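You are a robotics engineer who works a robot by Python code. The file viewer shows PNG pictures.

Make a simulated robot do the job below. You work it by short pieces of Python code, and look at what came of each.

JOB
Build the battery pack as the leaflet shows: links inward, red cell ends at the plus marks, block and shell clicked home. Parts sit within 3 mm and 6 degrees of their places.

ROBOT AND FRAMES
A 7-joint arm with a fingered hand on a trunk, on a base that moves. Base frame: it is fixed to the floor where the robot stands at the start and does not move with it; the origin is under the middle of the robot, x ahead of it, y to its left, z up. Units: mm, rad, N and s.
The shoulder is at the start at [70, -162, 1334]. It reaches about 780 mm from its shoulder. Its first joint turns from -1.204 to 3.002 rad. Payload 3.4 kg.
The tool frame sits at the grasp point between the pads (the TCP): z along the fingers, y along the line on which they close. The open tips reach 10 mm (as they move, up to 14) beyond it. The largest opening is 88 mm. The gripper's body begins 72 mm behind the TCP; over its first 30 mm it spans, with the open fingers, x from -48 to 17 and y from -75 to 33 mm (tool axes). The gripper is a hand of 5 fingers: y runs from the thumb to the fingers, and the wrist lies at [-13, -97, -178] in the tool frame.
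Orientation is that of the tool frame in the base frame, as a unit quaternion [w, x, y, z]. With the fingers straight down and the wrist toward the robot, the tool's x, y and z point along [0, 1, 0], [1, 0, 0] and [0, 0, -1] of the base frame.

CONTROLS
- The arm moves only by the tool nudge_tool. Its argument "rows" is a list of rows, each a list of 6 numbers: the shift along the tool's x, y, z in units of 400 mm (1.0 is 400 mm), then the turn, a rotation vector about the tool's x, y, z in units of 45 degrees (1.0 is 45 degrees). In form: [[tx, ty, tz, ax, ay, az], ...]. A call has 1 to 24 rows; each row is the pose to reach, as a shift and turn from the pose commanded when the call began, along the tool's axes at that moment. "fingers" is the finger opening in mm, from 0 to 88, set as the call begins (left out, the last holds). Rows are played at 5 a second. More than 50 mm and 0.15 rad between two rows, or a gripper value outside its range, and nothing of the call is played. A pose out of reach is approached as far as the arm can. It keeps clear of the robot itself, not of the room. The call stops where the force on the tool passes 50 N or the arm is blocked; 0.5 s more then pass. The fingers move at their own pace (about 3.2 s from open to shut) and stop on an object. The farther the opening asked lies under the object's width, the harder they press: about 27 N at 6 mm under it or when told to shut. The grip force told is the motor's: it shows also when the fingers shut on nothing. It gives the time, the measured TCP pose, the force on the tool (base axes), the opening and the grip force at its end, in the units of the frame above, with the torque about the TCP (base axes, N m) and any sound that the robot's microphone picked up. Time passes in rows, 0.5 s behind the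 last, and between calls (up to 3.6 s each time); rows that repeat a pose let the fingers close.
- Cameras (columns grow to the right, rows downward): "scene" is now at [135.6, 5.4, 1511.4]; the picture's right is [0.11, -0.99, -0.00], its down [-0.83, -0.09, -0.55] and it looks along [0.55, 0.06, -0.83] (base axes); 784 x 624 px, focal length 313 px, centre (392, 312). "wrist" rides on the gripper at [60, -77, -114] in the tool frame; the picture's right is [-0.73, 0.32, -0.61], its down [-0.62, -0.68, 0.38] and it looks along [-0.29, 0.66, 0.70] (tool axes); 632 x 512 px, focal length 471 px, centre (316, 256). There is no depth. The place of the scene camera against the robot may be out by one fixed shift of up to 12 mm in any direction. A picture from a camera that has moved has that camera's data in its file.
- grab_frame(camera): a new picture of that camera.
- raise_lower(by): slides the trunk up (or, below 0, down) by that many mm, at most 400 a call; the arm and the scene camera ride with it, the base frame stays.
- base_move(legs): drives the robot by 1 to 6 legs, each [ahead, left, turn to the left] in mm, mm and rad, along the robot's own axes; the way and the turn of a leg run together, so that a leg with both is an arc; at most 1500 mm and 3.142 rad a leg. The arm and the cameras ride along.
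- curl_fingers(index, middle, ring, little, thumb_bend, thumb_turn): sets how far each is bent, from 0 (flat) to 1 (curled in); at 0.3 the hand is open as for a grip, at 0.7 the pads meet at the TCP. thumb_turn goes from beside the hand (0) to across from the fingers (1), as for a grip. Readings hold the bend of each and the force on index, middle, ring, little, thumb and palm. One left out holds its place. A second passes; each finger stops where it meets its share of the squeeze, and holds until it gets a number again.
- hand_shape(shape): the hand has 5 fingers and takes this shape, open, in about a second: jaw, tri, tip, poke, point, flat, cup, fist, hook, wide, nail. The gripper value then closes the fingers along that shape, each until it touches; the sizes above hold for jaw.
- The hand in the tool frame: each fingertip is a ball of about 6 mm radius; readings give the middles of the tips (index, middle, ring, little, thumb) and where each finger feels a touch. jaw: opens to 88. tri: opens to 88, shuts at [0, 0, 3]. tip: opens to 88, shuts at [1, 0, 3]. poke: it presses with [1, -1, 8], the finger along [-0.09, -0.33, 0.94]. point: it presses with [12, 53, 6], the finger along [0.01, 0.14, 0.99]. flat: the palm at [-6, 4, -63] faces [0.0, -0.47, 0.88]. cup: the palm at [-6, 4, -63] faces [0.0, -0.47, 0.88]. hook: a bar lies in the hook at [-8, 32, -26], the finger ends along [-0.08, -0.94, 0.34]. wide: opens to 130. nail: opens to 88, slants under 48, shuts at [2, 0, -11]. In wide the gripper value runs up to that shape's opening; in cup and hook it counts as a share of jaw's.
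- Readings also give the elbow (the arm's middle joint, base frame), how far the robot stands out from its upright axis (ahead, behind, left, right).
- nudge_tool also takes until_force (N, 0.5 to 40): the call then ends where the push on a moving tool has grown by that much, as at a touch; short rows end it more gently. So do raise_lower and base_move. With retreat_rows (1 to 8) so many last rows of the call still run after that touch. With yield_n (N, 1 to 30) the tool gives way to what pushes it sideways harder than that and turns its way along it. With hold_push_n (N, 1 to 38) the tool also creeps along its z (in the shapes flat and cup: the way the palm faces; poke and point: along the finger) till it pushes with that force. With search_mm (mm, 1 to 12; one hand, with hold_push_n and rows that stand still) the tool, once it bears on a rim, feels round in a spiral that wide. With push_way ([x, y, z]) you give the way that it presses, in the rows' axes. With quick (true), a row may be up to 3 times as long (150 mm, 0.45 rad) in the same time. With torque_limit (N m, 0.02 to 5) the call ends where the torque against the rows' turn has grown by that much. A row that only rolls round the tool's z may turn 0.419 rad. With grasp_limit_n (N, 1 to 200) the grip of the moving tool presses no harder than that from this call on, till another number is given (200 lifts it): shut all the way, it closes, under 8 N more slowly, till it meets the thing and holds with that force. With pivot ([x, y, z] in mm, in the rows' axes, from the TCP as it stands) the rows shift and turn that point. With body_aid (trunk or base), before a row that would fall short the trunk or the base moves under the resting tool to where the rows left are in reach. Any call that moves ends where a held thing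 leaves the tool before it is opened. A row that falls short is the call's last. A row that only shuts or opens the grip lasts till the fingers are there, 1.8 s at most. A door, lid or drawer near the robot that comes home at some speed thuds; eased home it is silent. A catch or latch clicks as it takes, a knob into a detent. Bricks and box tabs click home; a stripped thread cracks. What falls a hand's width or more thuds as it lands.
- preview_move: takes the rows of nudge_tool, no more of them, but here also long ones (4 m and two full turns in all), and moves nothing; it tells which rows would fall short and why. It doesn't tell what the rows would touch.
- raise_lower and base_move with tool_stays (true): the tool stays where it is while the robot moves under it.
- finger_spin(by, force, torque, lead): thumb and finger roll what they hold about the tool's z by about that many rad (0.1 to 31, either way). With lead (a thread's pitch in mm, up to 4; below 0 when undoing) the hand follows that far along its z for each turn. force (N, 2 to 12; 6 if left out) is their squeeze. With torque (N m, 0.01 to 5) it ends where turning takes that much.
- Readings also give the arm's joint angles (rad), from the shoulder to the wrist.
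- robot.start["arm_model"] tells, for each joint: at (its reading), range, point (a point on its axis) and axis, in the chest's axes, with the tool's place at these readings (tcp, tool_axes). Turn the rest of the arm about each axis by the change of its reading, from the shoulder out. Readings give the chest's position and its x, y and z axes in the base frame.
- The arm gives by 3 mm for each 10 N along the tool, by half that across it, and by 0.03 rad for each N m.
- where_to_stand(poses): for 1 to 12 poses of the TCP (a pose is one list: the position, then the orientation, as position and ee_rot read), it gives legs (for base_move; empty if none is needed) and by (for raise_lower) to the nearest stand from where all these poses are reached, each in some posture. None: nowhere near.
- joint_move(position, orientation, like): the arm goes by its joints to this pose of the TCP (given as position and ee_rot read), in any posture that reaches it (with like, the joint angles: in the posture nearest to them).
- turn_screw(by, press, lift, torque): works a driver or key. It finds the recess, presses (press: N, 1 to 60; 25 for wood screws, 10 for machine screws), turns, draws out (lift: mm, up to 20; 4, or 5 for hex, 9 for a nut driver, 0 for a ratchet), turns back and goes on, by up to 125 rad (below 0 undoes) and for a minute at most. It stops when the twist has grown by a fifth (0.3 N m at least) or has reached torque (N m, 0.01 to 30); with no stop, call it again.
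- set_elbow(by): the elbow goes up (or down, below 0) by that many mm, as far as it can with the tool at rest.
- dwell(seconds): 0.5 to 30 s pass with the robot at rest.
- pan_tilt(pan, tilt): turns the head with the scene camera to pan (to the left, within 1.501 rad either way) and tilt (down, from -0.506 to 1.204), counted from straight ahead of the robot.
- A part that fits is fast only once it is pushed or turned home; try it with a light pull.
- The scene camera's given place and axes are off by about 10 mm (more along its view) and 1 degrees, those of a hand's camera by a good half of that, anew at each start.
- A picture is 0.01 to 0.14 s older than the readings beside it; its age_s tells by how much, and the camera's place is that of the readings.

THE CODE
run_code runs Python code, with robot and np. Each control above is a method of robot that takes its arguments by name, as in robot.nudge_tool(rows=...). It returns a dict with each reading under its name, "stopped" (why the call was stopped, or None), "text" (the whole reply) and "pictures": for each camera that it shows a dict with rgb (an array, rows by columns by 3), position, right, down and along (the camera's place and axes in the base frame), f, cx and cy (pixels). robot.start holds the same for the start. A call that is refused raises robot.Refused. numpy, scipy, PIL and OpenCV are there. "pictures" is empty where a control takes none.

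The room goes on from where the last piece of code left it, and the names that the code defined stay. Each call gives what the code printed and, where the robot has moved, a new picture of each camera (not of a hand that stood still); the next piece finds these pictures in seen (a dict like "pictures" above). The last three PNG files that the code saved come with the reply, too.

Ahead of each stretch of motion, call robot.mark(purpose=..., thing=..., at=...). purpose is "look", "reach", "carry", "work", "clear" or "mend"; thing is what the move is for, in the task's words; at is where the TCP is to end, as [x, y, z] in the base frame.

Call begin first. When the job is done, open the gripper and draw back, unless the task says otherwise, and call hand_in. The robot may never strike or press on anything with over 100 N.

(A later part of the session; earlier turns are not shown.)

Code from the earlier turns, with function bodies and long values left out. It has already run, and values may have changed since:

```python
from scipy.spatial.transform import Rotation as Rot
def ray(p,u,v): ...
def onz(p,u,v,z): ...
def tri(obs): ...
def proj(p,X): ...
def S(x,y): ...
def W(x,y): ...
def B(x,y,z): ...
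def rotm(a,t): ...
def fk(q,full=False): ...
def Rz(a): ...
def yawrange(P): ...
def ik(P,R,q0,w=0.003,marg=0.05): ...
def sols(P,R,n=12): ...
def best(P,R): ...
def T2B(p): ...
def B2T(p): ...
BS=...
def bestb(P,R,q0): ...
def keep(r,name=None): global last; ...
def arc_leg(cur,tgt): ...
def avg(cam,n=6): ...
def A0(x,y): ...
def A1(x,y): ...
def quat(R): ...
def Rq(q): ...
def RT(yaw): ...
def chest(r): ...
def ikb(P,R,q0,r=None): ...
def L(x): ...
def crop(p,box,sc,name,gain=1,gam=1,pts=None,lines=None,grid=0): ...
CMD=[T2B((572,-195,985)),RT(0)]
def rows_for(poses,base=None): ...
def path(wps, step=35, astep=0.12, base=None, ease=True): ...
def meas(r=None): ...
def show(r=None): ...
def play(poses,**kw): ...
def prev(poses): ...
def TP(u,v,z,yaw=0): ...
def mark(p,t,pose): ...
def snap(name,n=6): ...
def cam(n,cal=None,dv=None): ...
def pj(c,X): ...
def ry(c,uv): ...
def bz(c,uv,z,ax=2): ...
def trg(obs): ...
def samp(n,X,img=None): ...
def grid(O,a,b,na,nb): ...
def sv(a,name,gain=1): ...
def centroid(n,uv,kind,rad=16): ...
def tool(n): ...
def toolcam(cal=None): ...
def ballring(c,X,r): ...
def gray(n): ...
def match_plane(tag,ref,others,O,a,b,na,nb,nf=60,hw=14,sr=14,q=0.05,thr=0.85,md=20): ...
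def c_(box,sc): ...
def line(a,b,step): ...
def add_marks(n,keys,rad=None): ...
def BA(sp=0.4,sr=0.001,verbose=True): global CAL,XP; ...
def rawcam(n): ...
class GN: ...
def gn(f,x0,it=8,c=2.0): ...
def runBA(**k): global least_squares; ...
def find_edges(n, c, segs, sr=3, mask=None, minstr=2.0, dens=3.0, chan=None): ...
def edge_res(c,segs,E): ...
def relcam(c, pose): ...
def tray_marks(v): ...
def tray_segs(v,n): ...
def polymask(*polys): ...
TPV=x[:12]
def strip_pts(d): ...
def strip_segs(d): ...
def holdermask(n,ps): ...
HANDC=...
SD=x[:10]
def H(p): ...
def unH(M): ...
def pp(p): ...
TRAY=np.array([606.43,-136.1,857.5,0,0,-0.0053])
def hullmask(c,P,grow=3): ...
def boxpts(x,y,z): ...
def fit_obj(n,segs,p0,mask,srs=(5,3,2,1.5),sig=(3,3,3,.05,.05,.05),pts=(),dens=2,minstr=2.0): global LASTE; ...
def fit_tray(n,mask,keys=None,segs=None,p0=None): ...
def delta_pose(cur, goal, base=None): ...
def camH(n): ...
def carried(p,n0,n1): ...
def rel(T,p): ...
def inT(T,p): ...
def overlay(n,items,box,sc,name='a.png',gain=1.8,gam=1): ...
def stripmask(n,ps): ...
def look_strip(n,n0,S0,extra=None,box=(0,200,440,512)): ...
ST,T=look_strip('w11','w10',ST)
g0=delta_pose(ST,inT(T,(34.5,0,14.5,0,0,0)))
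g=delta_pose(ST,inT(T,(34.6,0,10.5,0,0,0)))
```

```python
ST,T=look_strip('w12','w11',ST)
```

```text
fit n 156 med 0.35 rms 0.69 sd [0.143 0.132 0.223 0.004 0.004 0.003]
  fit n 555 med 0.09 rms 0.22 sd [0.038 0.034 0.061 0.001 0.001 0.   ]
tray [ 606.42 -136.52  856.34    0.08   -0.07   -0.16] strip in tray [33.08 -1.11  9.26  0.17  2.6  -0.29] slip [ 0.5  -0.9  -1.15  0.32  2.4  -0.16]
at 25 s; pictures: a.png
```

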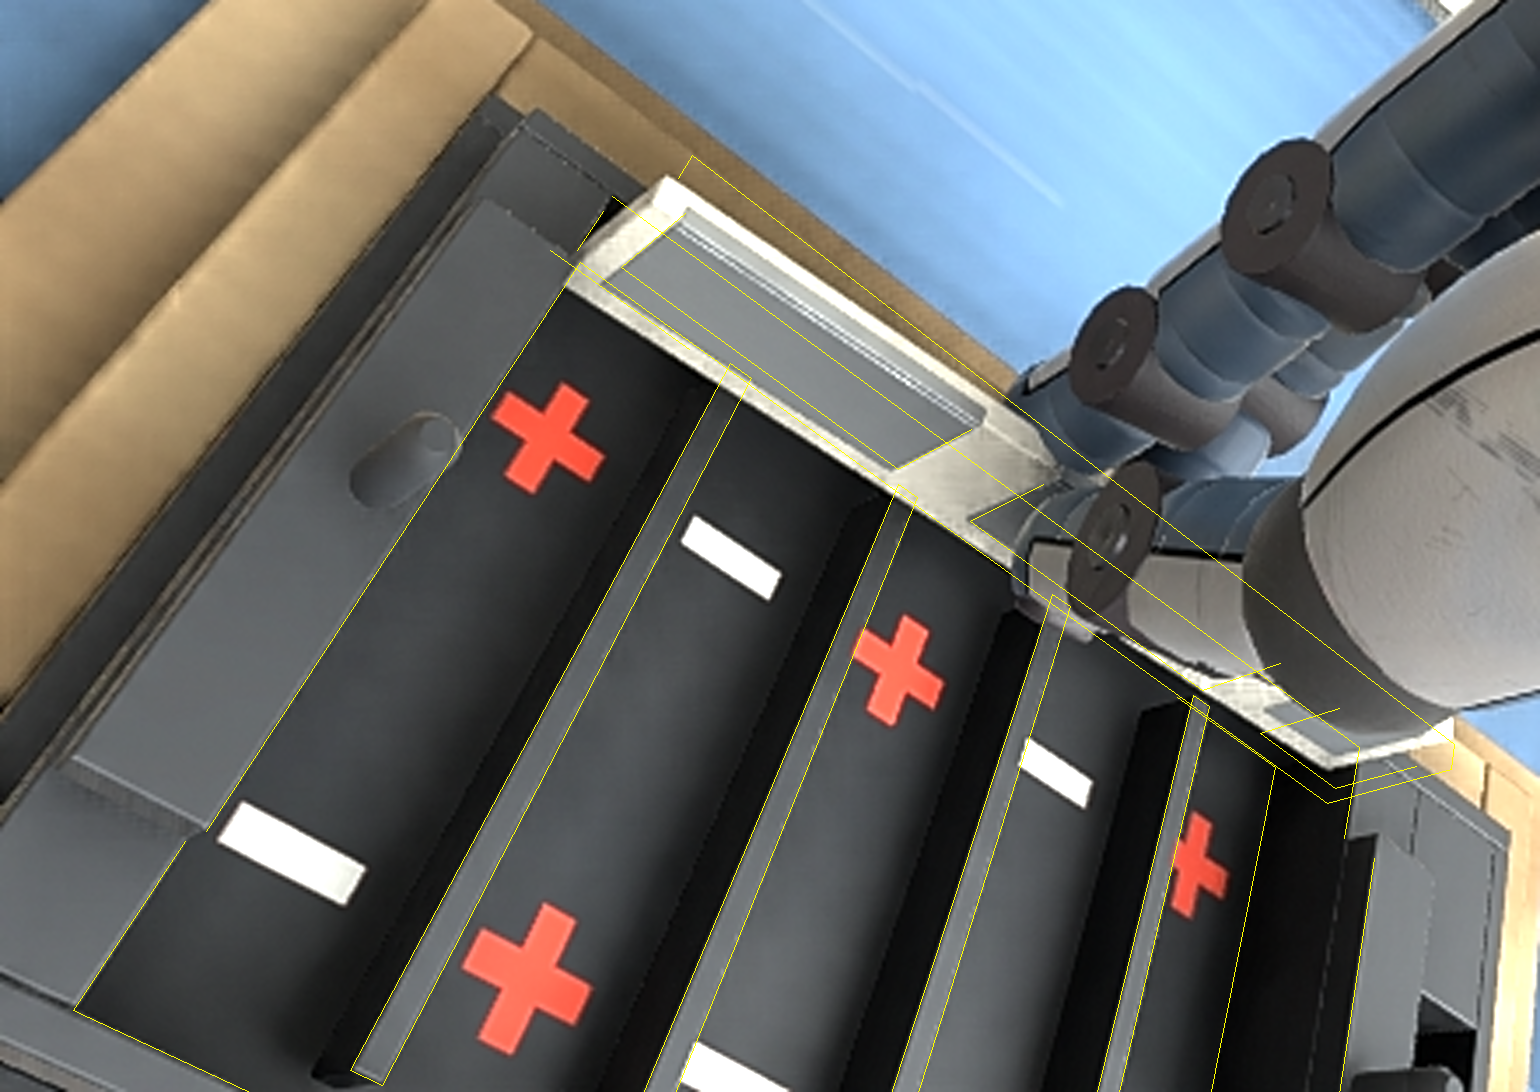

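```python
f_=c_((0,200),3.5);P=strip_pts(SD[:3])
pts=[(np.array(P['tlb']),f_(667,176),0.7),(np.array(P['blf']),f_(565,283),1.5),(np.array(P['brf']),f_(1326,768),0.7),(np.array(P['trf']),f_(1451,741),0.7),(np.array([-1.7,SD[4],SD[9]]),f_(891,471),0.7)]
S_=fit_obj('w12',[],ST,HANDC,(0,),sig=(3,3,3,.1,.1,.1),pts=pts)
ST=fit_obj('w12',strip_segs(SD),S_,HANDC,(2,1.5,1.5));print(pp(rel(T,ST)))
Hs=H(rel(T,ST));print([(Hs@np.r_[0,y,0,1])[:3].round(2) for y in(52.1,32,-32,-52.1)])
overlay('w12',[(ST,strip_segs(SD))],(140,220,440,450),5)
print(last['bend'])
```

```text
fit n 277 med 0.08 rms 0.12 sd [0.113 0.118 0.188 0.002 0.003 0.001]
[32.56  0.39 10.38  0.74  1.08  3.76]
[array([29.16, 52.38, 11.06]), array([30.47, 32.32, 10.79]), array([ 34.65, -31.54,   9.96]), array([ 35.96, -51.59,   9.7 ])]
[0.68, 0.7, 1.0, 1.0, 0.7, 1.0]
at 25 s; pictures: a.png
```

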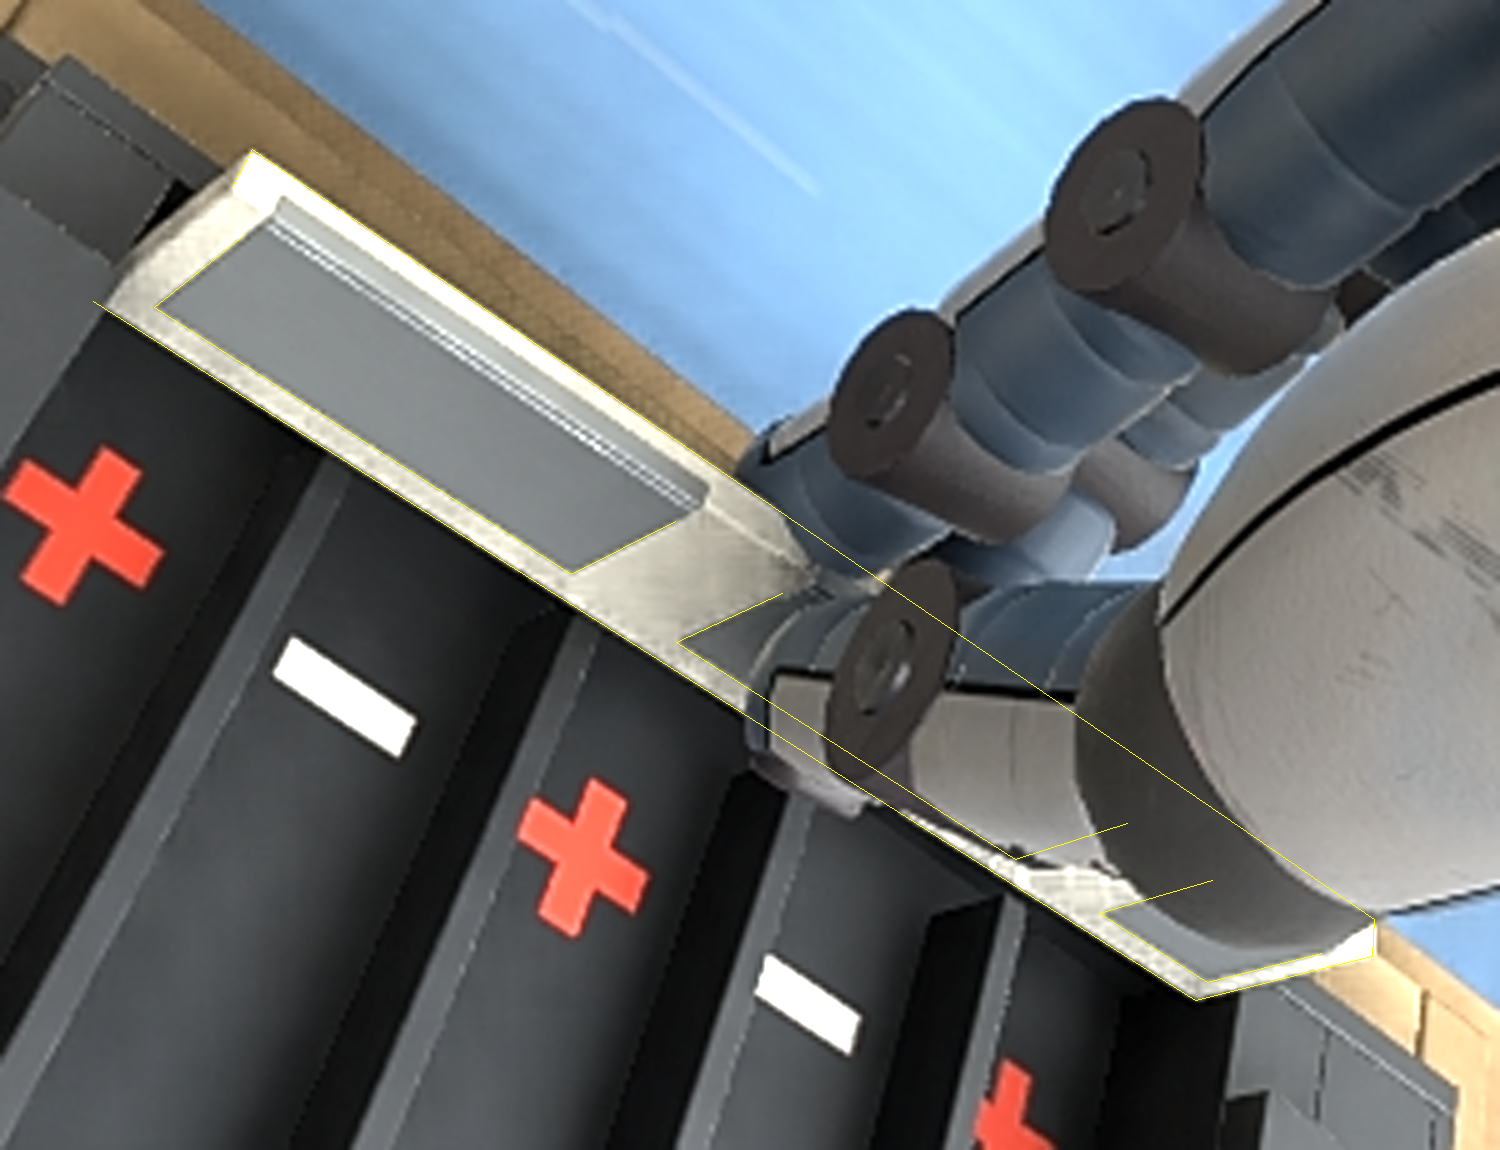

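```python
def look_strip(n,n0,S0,extra=None,box=(0,200,440,512),hm=None):
    hm=HANDC if hm is None else hm
    snap(n,8);S1=carried(S0,n0,n);bestS=None
    import io,contextlib
    for yw in(0,-.03,.03,-.06,.06,-.09,.09):
        with contextlib.redirect_stdout(io.StringIO()):
            S=fit_obj(n,strip_segs(SD),inT(S1,(0,0,0,0,0,yw)),hm,(4,2,1.5))
        sc=(np.abs(edge_res(relcam(cam(n),S),strip_segs(SD),LASTE))<0.3).sum()
        if bestS is None or sc>bestS[0]:bestS=(sc,S)
        if sc>250:break
    S=bestS[1];m=hm*stripmask(n,S)
    if extra is not None:m=m*extra(n)
    T=fit_tray(n,m);print('inl',bestS[0],'tray',pp(T),'strip in tray',pp(rel(T,S)),'slip',pp(rel(S1,S)))
    Hs=H(rel(T,S));print('ends',[(Hs@np.r_[0,y,0,1])[:3].round(2) for y in(52.1,-52.1)])
    overlay(n,[(S,strip_segs(SD)),(T,tray_segs(TPV,''))],box,3.5);return S,T
g=delta_pose(ST,inT(T,(36.1,0,10.6,0,0,0)));r=play(line(CMD,g,1.3)+[g])
```

```text
t 26.0 stopped None | TCP [ 644.1 -135.2  887.6] cmd [ 645.  -135.9  887.1] yaw -6.6 z [ 0.078 -0.045 -0.996] | F [-0.3  0.6 -0.6] M [0.02 0.03 0.03] | w 0.0 9.7 [6.8, 5.2, 0.0, 0.0, 12.3, 0.0]
  q [1.075, 1.045, -2.051, 1.925, -0.056, -0.948, 1.906] tips [[8.1, 3.7, 4.5], [-6.2, 4.8, 3.9], [-21.4, -3.4, -54.8], [-31.0, -3.9, -58.8], [-0.2, -7.7, 2.9]] chest [ 226.6  118.2 1334. ]
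   touch [[7.0, -1.3, 2.9], [-7.0, 1.0, 2.7], None, None, [-0.2, -4.2, 3.2]]
   joints allow a turn about the tool's z of [1.222, -5.76]
at 26 s; pictures: scene, wrist
```

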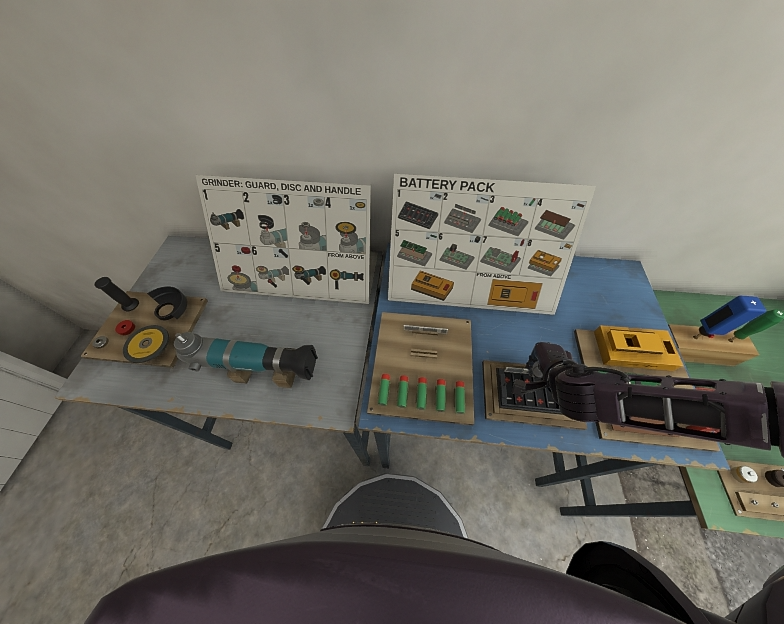

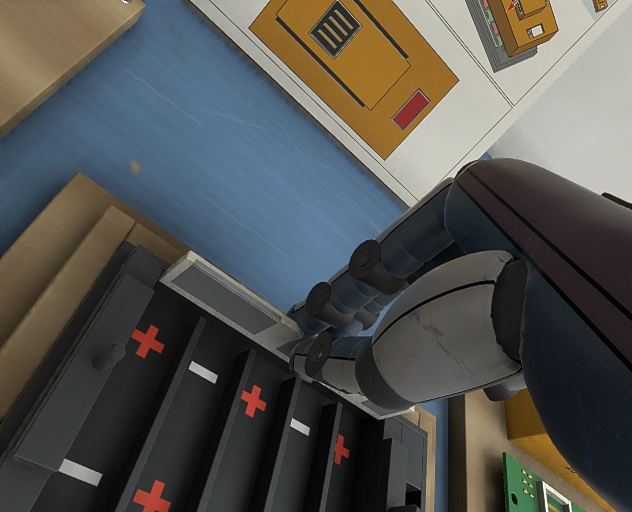

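```python
ST,T=look_strip('w13','w12',ST)
```

```text
fit n 546 med 0.11 rms 0.22 sd [0.058 0.045 0.073 0.001 0.001 0.001]
inl 272 tray [ 605.61 -136.19  857.7     0.09   -0.15   -0.29] strip in tray [35.95 -0.4  10.65  0.27  0.35  0.1 ] slip [-0.16  0.09  0.02  0.2   0.51  0.17]
ends [array([35.85, 51.7 , 10.9 ]), array([ 36.04, -52.5 ,  10.41])]
at 26 s; pictures: a.png
```

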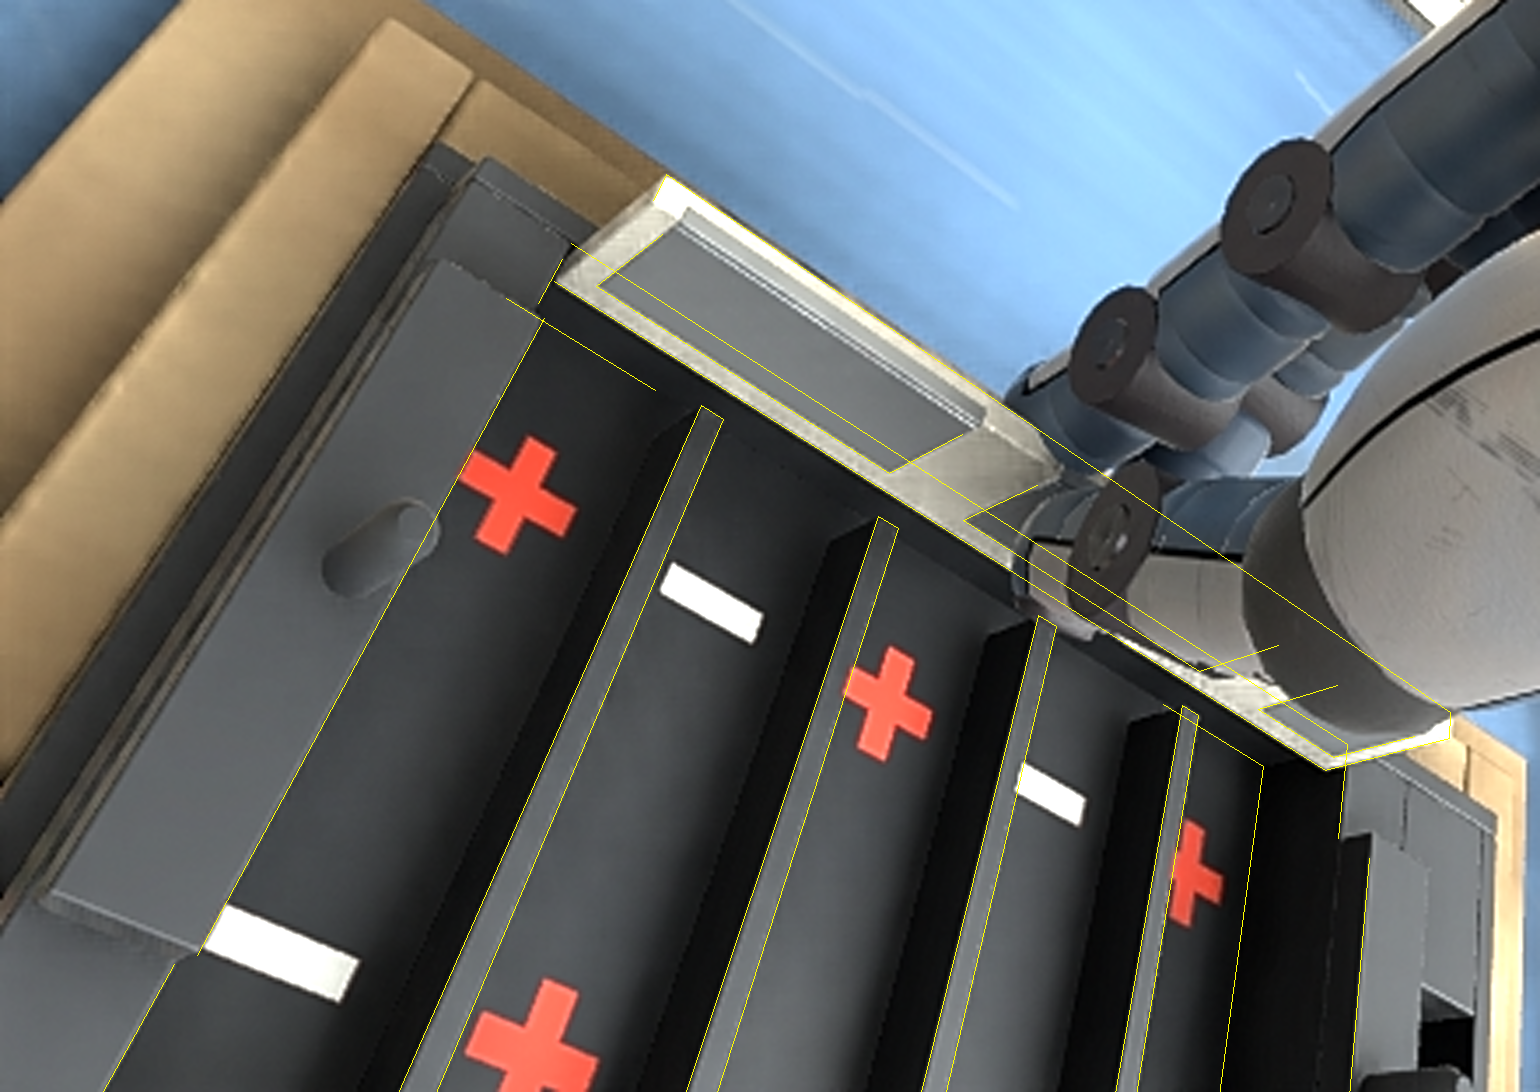

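```python
g=delta_pose(ST,inT(T,(36.1,-0.1,1.5,0,0,0)));mark('carry','link strip',g);r=play(line(CMD,g,1.5),until_force=2.5)
```

```text
t 28.1 stopped stopped in row 7: the force on the tool changed by as much as was asked; the commanded pose now lies on the row's line, as far along as the tool got | TCP [ 645.  -135.6  881.1] cmd [ 645.  -135.6  881.1] yaw -6.6 z [ 0.078 -0.045 -0.996] | F [-0.2 -0.2 -0.1] M [-0.01  0.03  0.  ] | w 0.0 9.9 [6.4, 6.1, 0.1, 0.0, 12.4, 0.0]
  q [1.056, 1.031, -2.044, 1.899, -0.068, -0.941, 1.916] tips [[7.3, 3.6, 4.2], [-5.8, 4.1, 4.5], [-21.4, -3.4, -54.8], [-31.0, -3.9, -58.8], [-0.2, -7.7, 2.9]] chest [ 226.5  118.3 1334. ]
   touch [[7.2, -0.8, 2.7], [-7.3, 1.2, 4.6], None, None, [2.0, -4.2, 2.7]]
   joints allow a turn about the tool's z of [1.222, -5.76]
   stopped in row 7 the force on the tool changed by as much as was asked; the commanded pose now lies on the row's line, as far along as the tool got
at 28 s; pictures: scene, wrist
```

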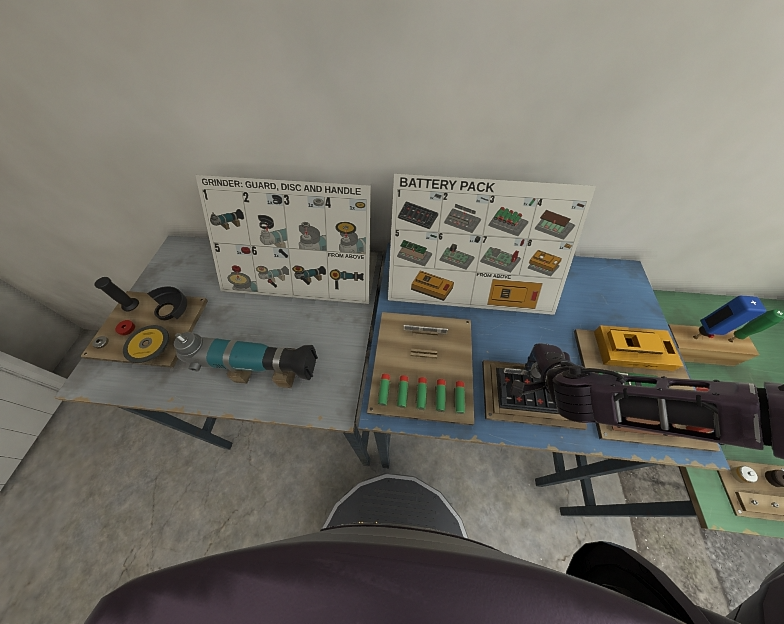

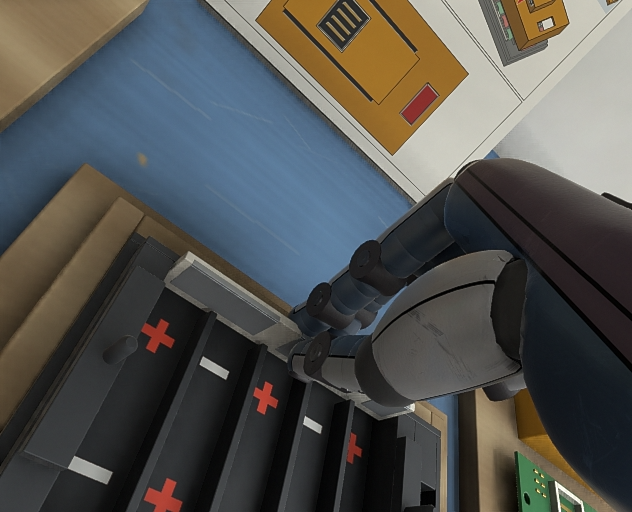

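```python
ST,T=look_strip('w14','w13',ST)
```

```text
fit n 512 med 0.11 rms 0.25 sd [0.055 0.048 0.073 0.001 0.002 0.001]
inl 257 tray [ 606.43 -136.02  856.41    0.18   -0.11   -0.42] strip in tray [36.   -0.01  3.79 -0.29  0.47  0.11] slip [-0.28  0.07 -0.15 -0.51  0.1  -0.13]
ends [array([35.89, 52.09,  3.53]), array([ 36.11, -52.11,   4.06])]
at 28 s; pictures: a.png
```

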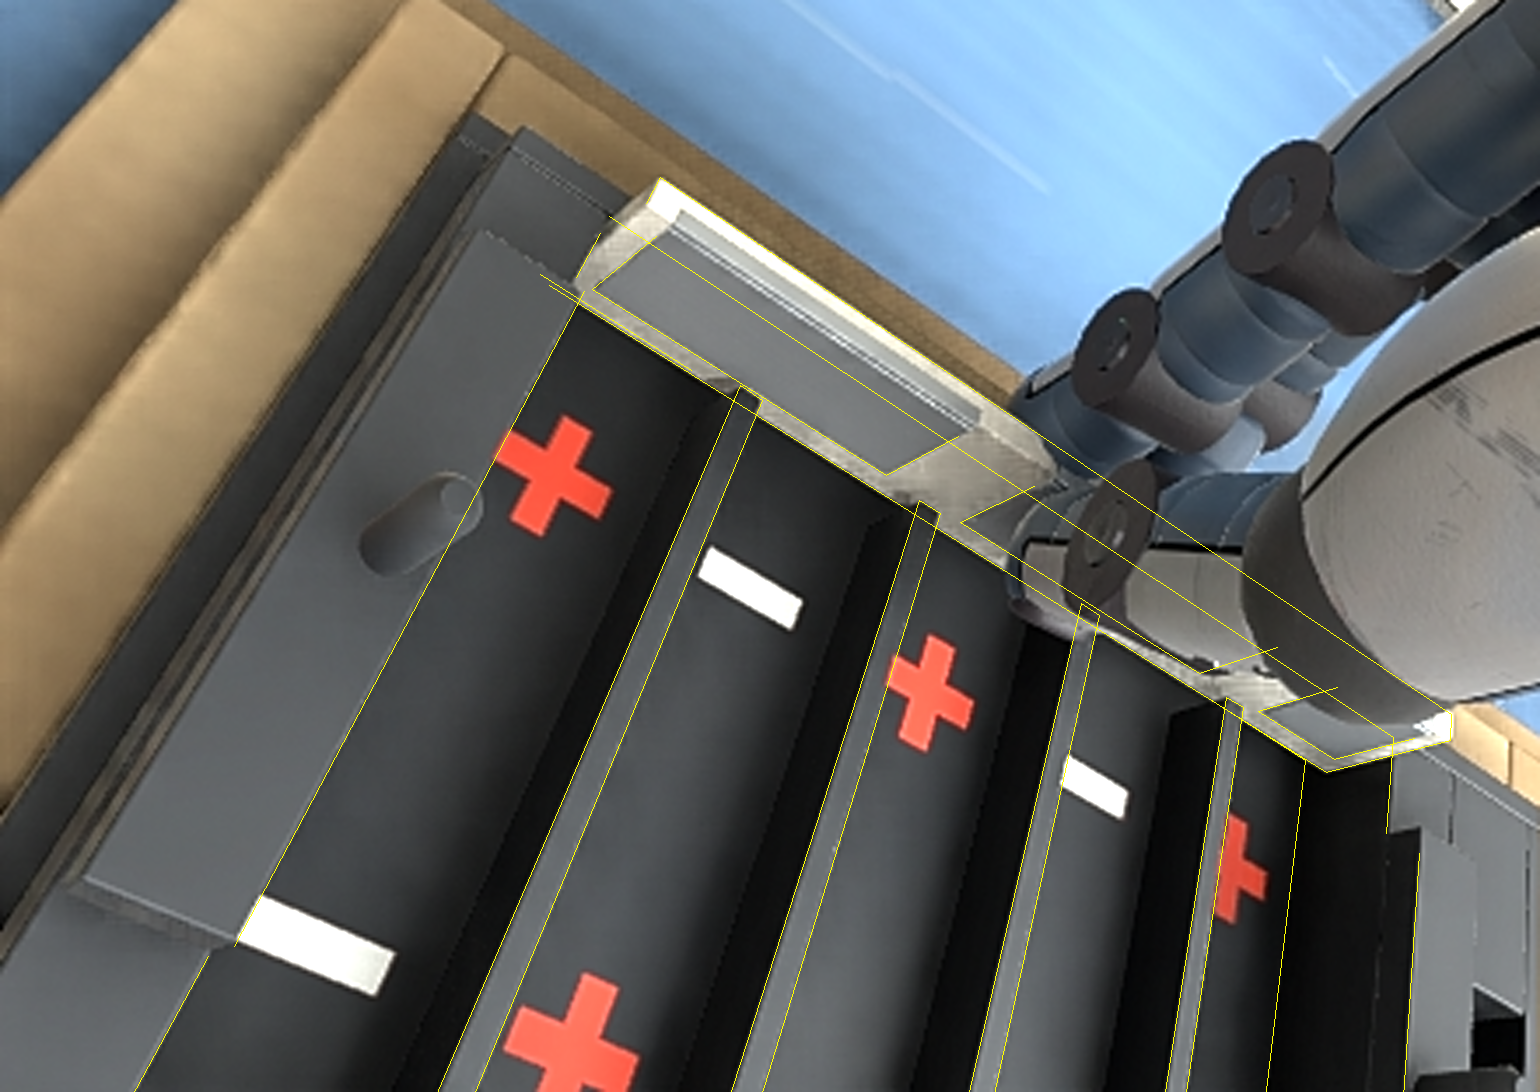

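```python
def TPt(u,v,z,yaw,tx=0,ty=0): # tilt about the tool's x and y in degrees
    return (T2B((u,v,z)),RT(yaw)@Rot.from_rotvec(np.radians([tx,ty,0])).as_matrix())
print(np.degrees(Rot.from_matrix(RT(-6.6).T@CMD[1]).as_rotvec()))
ps=path([TP(645,-135,920),TP(734,89,900),TP(734,89,871),TP(734,89,900),TP(680,20,925,60),TP(600,-90,925,130),TPt(575,-136,905,175,-4,-2),TPt(568,-136,881,175,-4,-2)]);prev(ps)
for dz in(0,30,60):
  print([ikb(P-[0,0,dz],R,BS[180]) for P,R in(TPt(575,-136,905,175,-4,-2),TPt(568,-136,881,175,-4,-2))])
```

```text
[-4.746 -2.068  0.05 ]
would fall short: row 24 (row 24: the arm would meet the robot's body; short by 10.0 mm and 2.025 rad; another posture of the arm reaches the last pose; with body_aid the robot looks for a place from which the rows are in reach)
fingertips at the last pose, as now bent (base frame): [[580.0, 50.0, 875.0], [576.0, 62.0, 876.0], [584.0, 78.0, 934.0], [582.0, 87.0, 939.0], [589.0, 59.0, 876.0]]
[(np.float64(0.15884853870874838), array([ 1.429,  0.694, -2.371,  1.38 ,  2.169, -1.255, -2.688])), (np.float64(0.19009883801427208), array([ 1.357,  0.675, -2.358,  1.329,  2.158, -1.224, -2.708]))]
[(np.float64(0.1791131047181329), array([ 1.336,  0.647, -2.354,  1.268,  2.178, -1.235, -2.738])), (np.float64(0.20560222403059902), array([ 1.265,  0.622, -2.342,  1.204,  2.175, -1.208, -2.766]))]
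[(np.float64(0.19087108665598973), array([ 1.243,  0.592, -2.34 ,  1.136,  2.198, -1.223, -2.8  ])), (np.float64(0.17084223910132956), array([ 1.133,  0.586, -2.231,  1.053,  2.121, -1.243, -2.808]))]
at 28 s; pictures: scene, wrist
```

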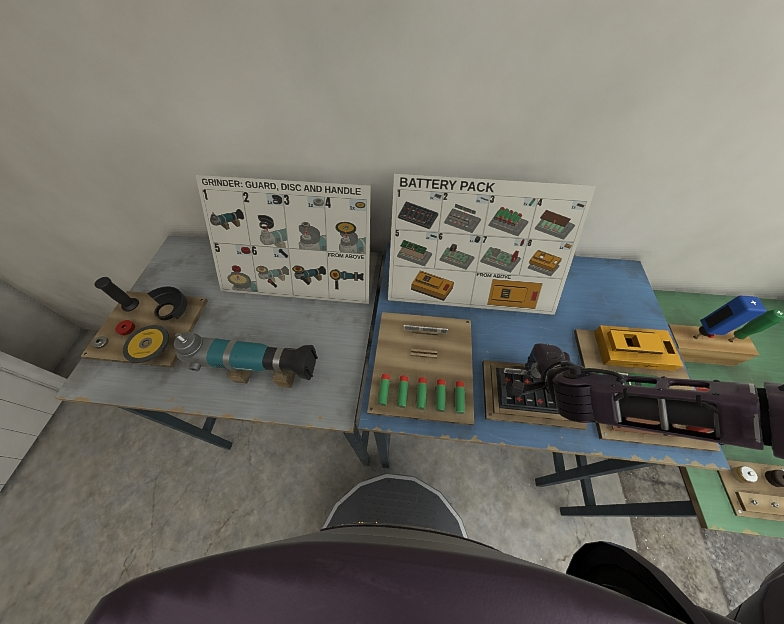

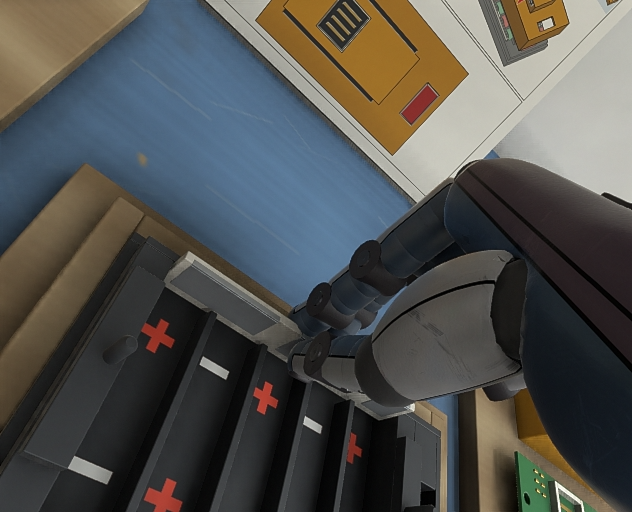

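```python
def rows_for(poses,base=None):
    P0,R0=base or CMD;out=[];pv=np.zeros(3)
    for P,R in poses:
        v=Rot.from_matrix(R0.T@R).as_rotvec();a=np.linalg.norm(v)
        if a>1:
            v2=v*(1-2*np.pi/a)
            if np.linalg.norm(v2-pv)<np.linalg.norm(v-pv):v=v2
        pv=v;out.append(L(np.r_[R0.T@(P-P0)/400,v/(np.pi/4)]))
    return out
def up_(dz,base=None):
    P,R=base or CMD;return (P+np.array([0,0,dz]),R.copy())
mark('clear','link strip',up_(30))
ps=[up_(0.3),up_(0.6),up_(1),up_(6)]
play(ps,fingers=18)
g=TPt(735.6,88,885,-2,-3,0)
ps=path([up_(22),TPt(722,60,915,-2,-3,0),TPt(735.6,88,897,-2,-3,0),g],step=32)
mark('reach','link strip',g);r=play(ps)
```

```text
t 30.3 stopped None | TCP [ 645.2 -135.9  885.6] cmd [ 645.  -135.6  887.1] yaw -6.6 z [ 0.078 -0.045 -0.996] | F [ 0.5 -0.6 -0.2] M [-0.   -0.01  0.01] | w 19.4 0.1 [0.1, 0.0, 0.0, 0.0, 0.1, 0.0]
  q [1.068, 1.042, -2.04, 1.916, -0.052, -0.944, 1.901] tips [[7.5, 15.0, 3.6], [-6.8, 15.4, 3.1], [-20.9, -5.8, -46.6], [-31.2, -7.5, -52.1], [0.9, -15.1, 2.5]] chest [ 226.7  118.3 1334. ]
   joints allow a turn about the tool's z of [1.222, -5.76]
t 32.7 stopped None | TCP [737.7  87.8 883.4] cmd [735.6  88.  885. ] yaw -2.2 z [ 0.056 -0.    -0.998] | F [-0.8 -0.1  0. ] M [ 0.    0.   -0.01] | w 19.4 0.0 [0.0, 0.0, 0.1, 0.1, 0.0, 0.0]
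  q [1.098, 0.382, -1.909, 1.532, 0.297, -1.086, 1.773] tips [[7.5, 15.0, 3.6], [-6.8, 15.4, 3.1], [-20.9, -5.8, -46.6], [-31.2, -7.5, -52.1], [0.9, -15.1, 2.5]] chest [ 227.4  118.6 1335.2]
   joints allow a turn about the tool's z of [1.745, -2.269]
at 33 s; pictures: scene, wrist
```

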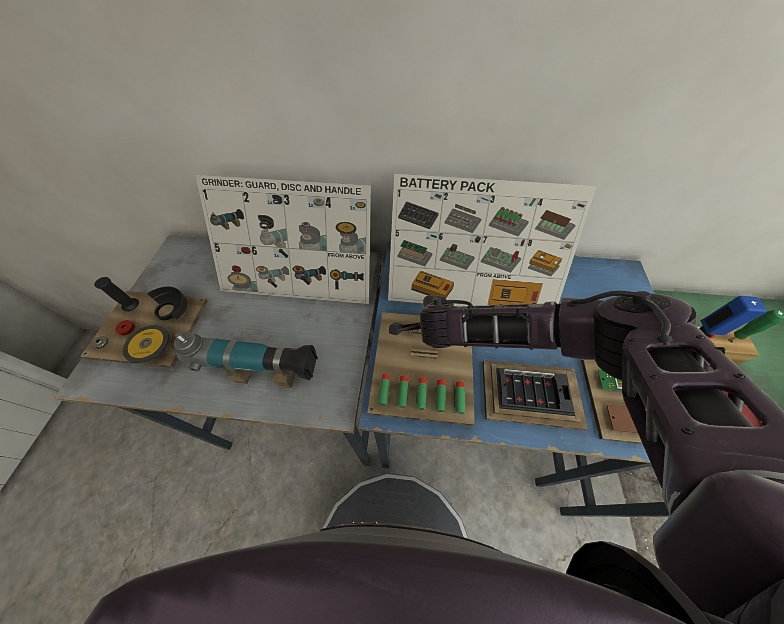

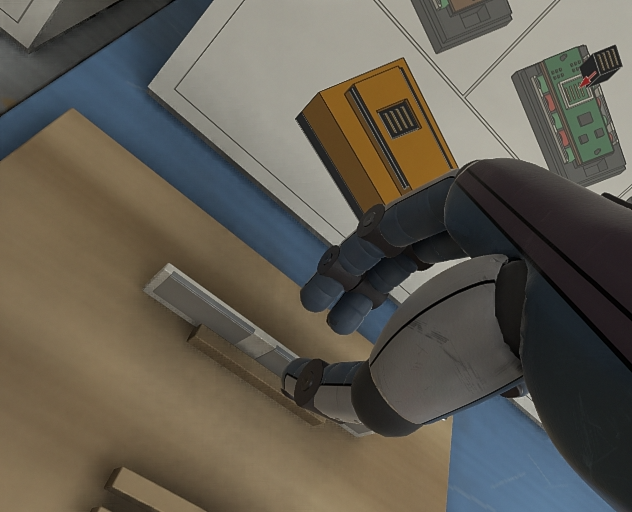

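```python
snap('w15',8)
HAND20=polymask([(297,300),(300,270),(325,240),(365,200),(450,160),(632,160),(632,512),(440,450),(370,445),(310,425),(278,405),(275,370),(290,358),(362,358),(368,335),(335,340),(322,318),(305,315)])
S1_=np.array([733.9,89.3,853,0,0,-0.006])
S1_=fit_obj('w15',strip_segs(SD),S1_,HAND20*holdermask('w15',S1_),(5,3,2,1.5));print(pp(S1_),tool('w15')[0])
overlay('w15',[(S1_,strip_segs(SD))],(100,200,440,480),4)
SC=avg('scene');crop(SC,(470,345,600,440),10,'b.png',gain=1.4)
print('w6 strip - tool',np.array([673.7,89.57,852.8])-tool('w8')[0])
```

```text
fit n 153 med 0.05 rms 0.13 sd [0.146 0.185 0.258 0.009 0.004 0.006]
[732.81  88.42 852.21   0.22   0.3   -0.26] [736.984  87.28  883.358]
w6 strip - tool [ -2.829  -0.127 -18.9  ]
at 33 s; pictures: a.png, b.png
```

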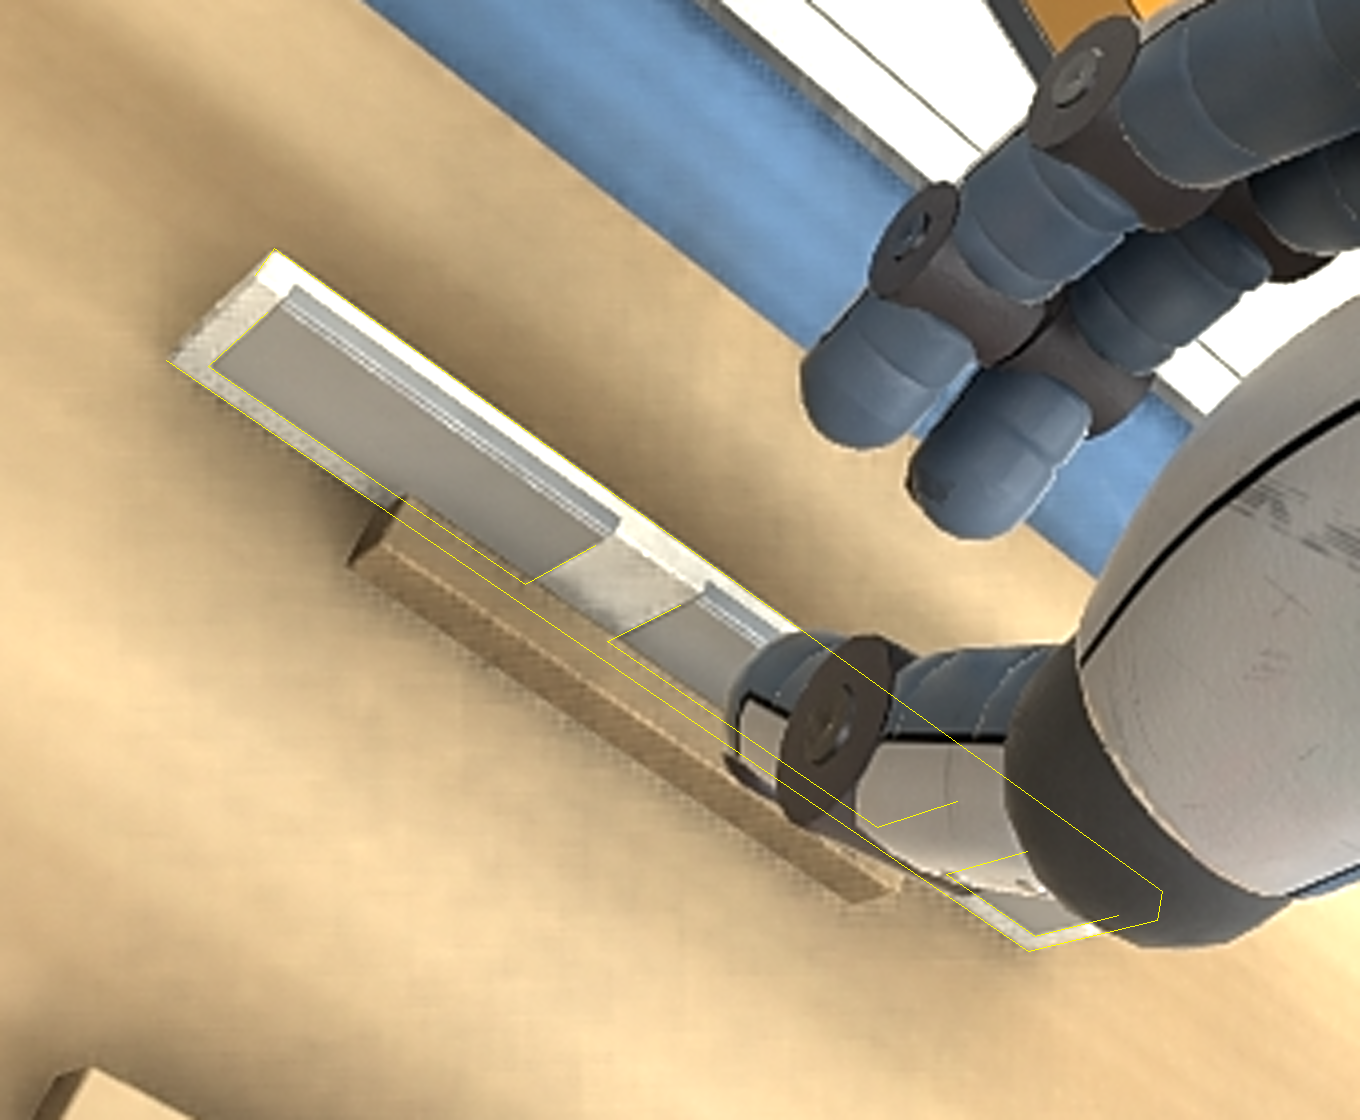

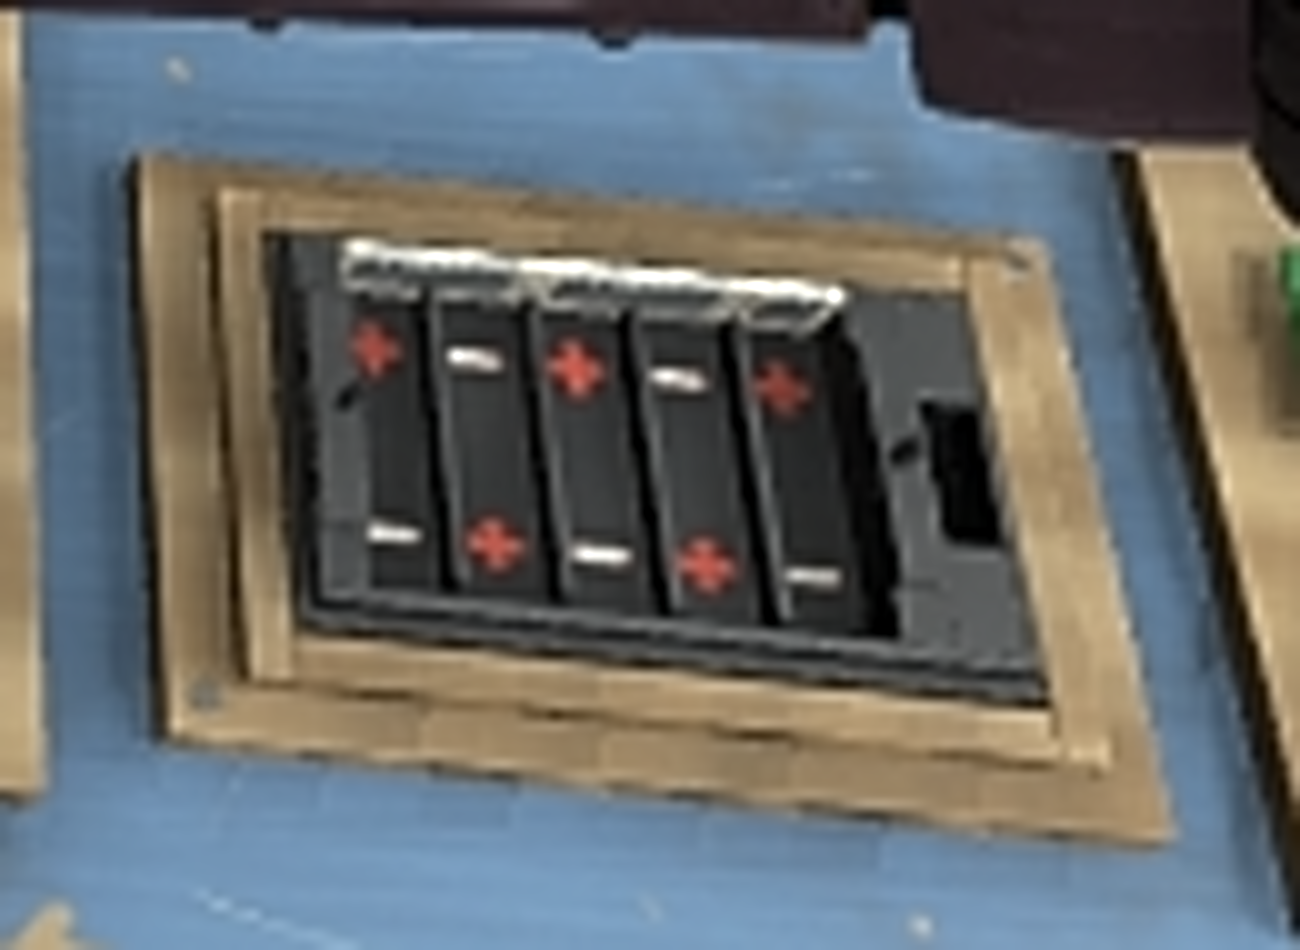

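```python
def sh(d,base=None):
    P,R=base or CMD;return (P+T2B(d),R.copy())
g=sh((-1.9,1.2,-12.5));mark('reach','link strip',g)
play(line(CMD,g,7))
play([g]*6,fingers=0,grasp_limit_n=10)
g=TPt(576,-136,903,176,-3.5,0)
ps=[up_(4)]+path([up_(20),TPt(690,30,925,55,-3),TPt(610,-85,925,130,-3),g],base=up_(4),step=28,astep=0.135);print(len(ps));prev(ps)
```

```text
t 33.7 stopped None | TCP [735.3  90.5 870.6] cmd [733.7  89.2 872.5] yaw -2.2 z [ 0.056 -0.    -0.998] | F [ 0.5 -0.1  1. ] M [-0.01 -0.04  0.03] | w 19.4 0.0 [0.0, 0.1, 0.0, 0.0, 0.1, 0.0]
  q [1.086, 0.363, -1.934, 1.497, 0.279, -1.065, 1.803] tips [[7.5, 15.0, 3.6], [-6.8, 15.4, 3.1], [-20.9, -5.8, -46.6], [-31.2, -7.5, -52.1], [0.9, -15.1, 2.5]] chest [ 227.9  119.5 1333.6]
   joints allow a turn about the tool's z of [1.745, -2.094]
t 36.0 stopped None | TCP [735.4  90.3 870.6] cmd [733.7  89.2 872.5] yaw -2.2 z [ 0.056 -0.    -0.998] | F [ 0.4  0.8 -0.9] M [0.02 0.   0.02] | w 0.6 10.1 [3.7, 5.1, 0.0, 0.1, 8.7, 0.0]
  q [1.086, 0.363, -1.934, 1.497, 0.279, -1.065, 1.803] tips [[8.0, 4.5, 3.3], [-6.5, 4.0, 3.0], [-20.6, -5.0, -53.9], [-29.9, -6.3, -57.6], [0.6, -7.3, 2.2]] chest [ 227.9  119.5 1333.6]
   mean force [-0.04, 0.04, 0.28]
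   touch [[6.8, 0.3, 3.3], [-6.4, 0.5, 4.1], None, None, [0.0, -2.3, 2.0]]
   joints allow a turn about the tool's z of [1.745, -2.094]
26
every row is in reach
fingertips at the last pose, as now bent (base frame): [[587.0, 51.0, 898.0], [583.0, 66.0, 898.0], [591.0, 82.0, 955.0], [590.0, 91.0, 959.0], [596.0, 62.0, 899.0]]
at 36 s; pictures: scene, wrist
```

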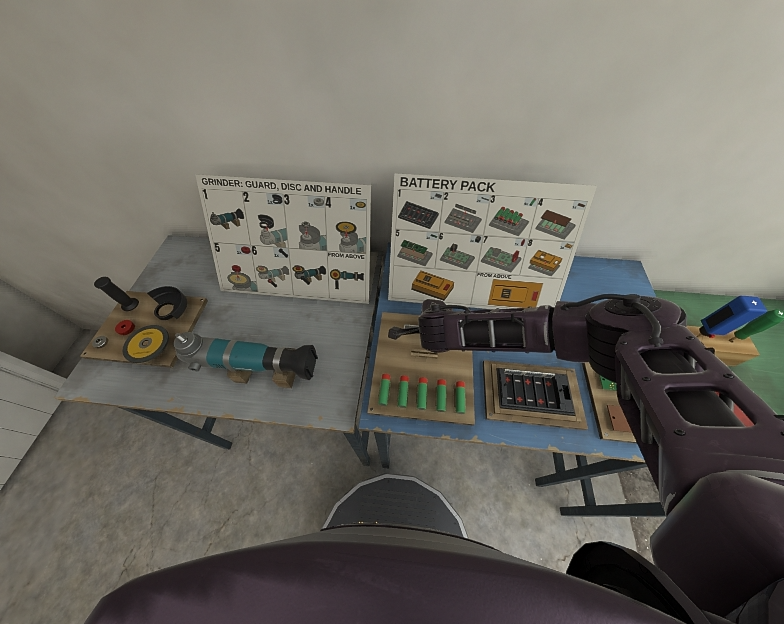

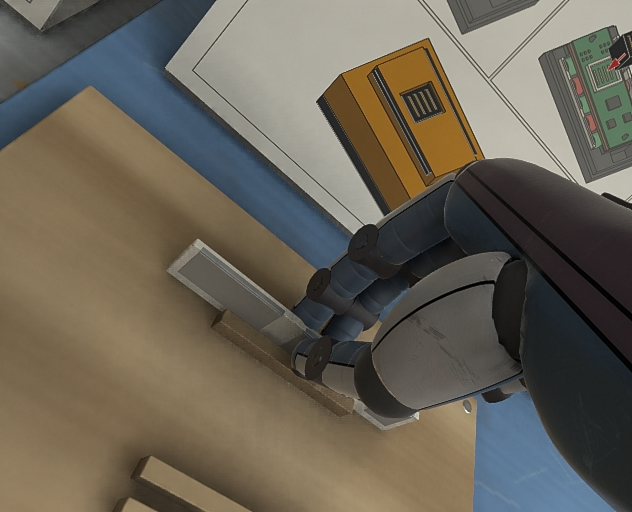

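```python
snap('w16',6);ST=fit_obj('w16',strip_segs(SD),np.r_[tool('w16')[0]+[-2,0,-18.6],0,0,0],HANDC*holdermask('w16',S1_));print(pp(ST))
ps=[up_(4),up_(14)]+path([TPt(728,85,905,7,-3),TPt(690,30,925,55,-3),TPt(610,-85,925,130,-3),g],base=up_(14),step=35,astep=0.146,ease=False);print(len(ps))
mark('carry','link strip',g);r=play(ps)
```

```text
fit n 166 med 0.26 rms 0.79 sd [0.131 0.105 0.206 0.003 0.003 0.002]
[734.84  88.71 852.31  -0.9   -4.87  -1.74]
24
t 41.3 stopped None | TCP [ 576.6 -137.   902.1] cmd [ 576. -136.  903.] yaw 176.0 z [-0.056  0.009 -0.998] | F [ 0.3 -0.2  0.4] M [-0.04  0.01  0.01] | w 0.5 10.2 [3.8, 5.7, 0.0, 0.0, 9.6, 0.1]
  q [1.391, 0.705, -2.297, 1.396, -1.066, 1.285, 0.524] tips [[7.0, 4.2, 3.7], [-6.7, 3.0, 2.6], [-20.8, -4.4, -54.7], [-30.4, -5.3, -59.5], [0.6, -7.3, 2.2]] chest [ 227.   118.2 1334. ]
   touch [[6.7, 0.1, 3.5], [-6.1, -0.4, 1.2], None, None, [0.1, -2.5, 2.1]]
   joints allow a turn about the tool's z of [4.363, -2.443]
at 41 s; pictures: scene, wrist
```

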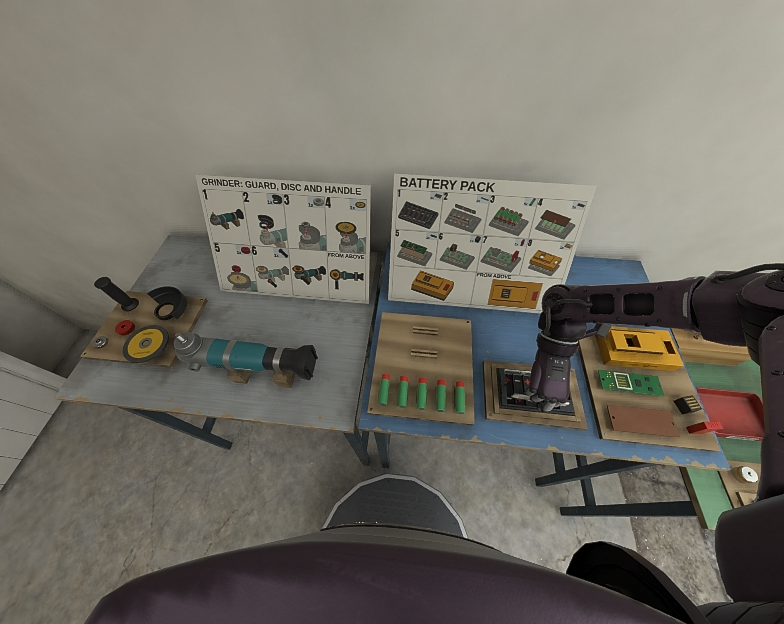

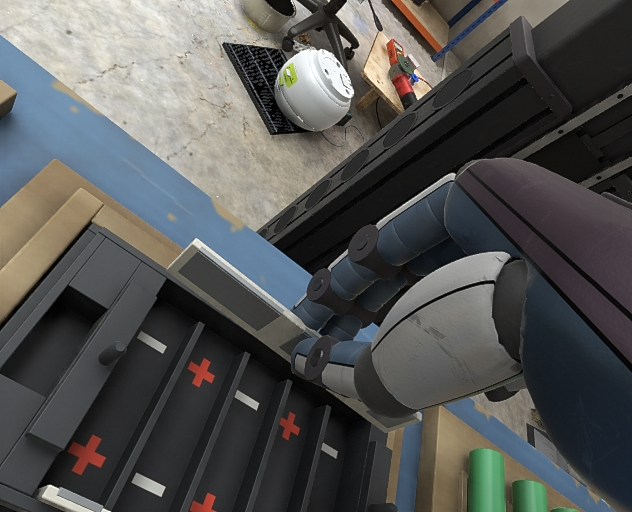

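```python
snap('w17',8)
overlay('w17',[(carried(ST,'w16','w17'),strip_segs(SD)),(TRAY,tray_segs(TPV,''))],(0,150,480,512),3)
```

```text
at 41 s; pictures: a.png
```

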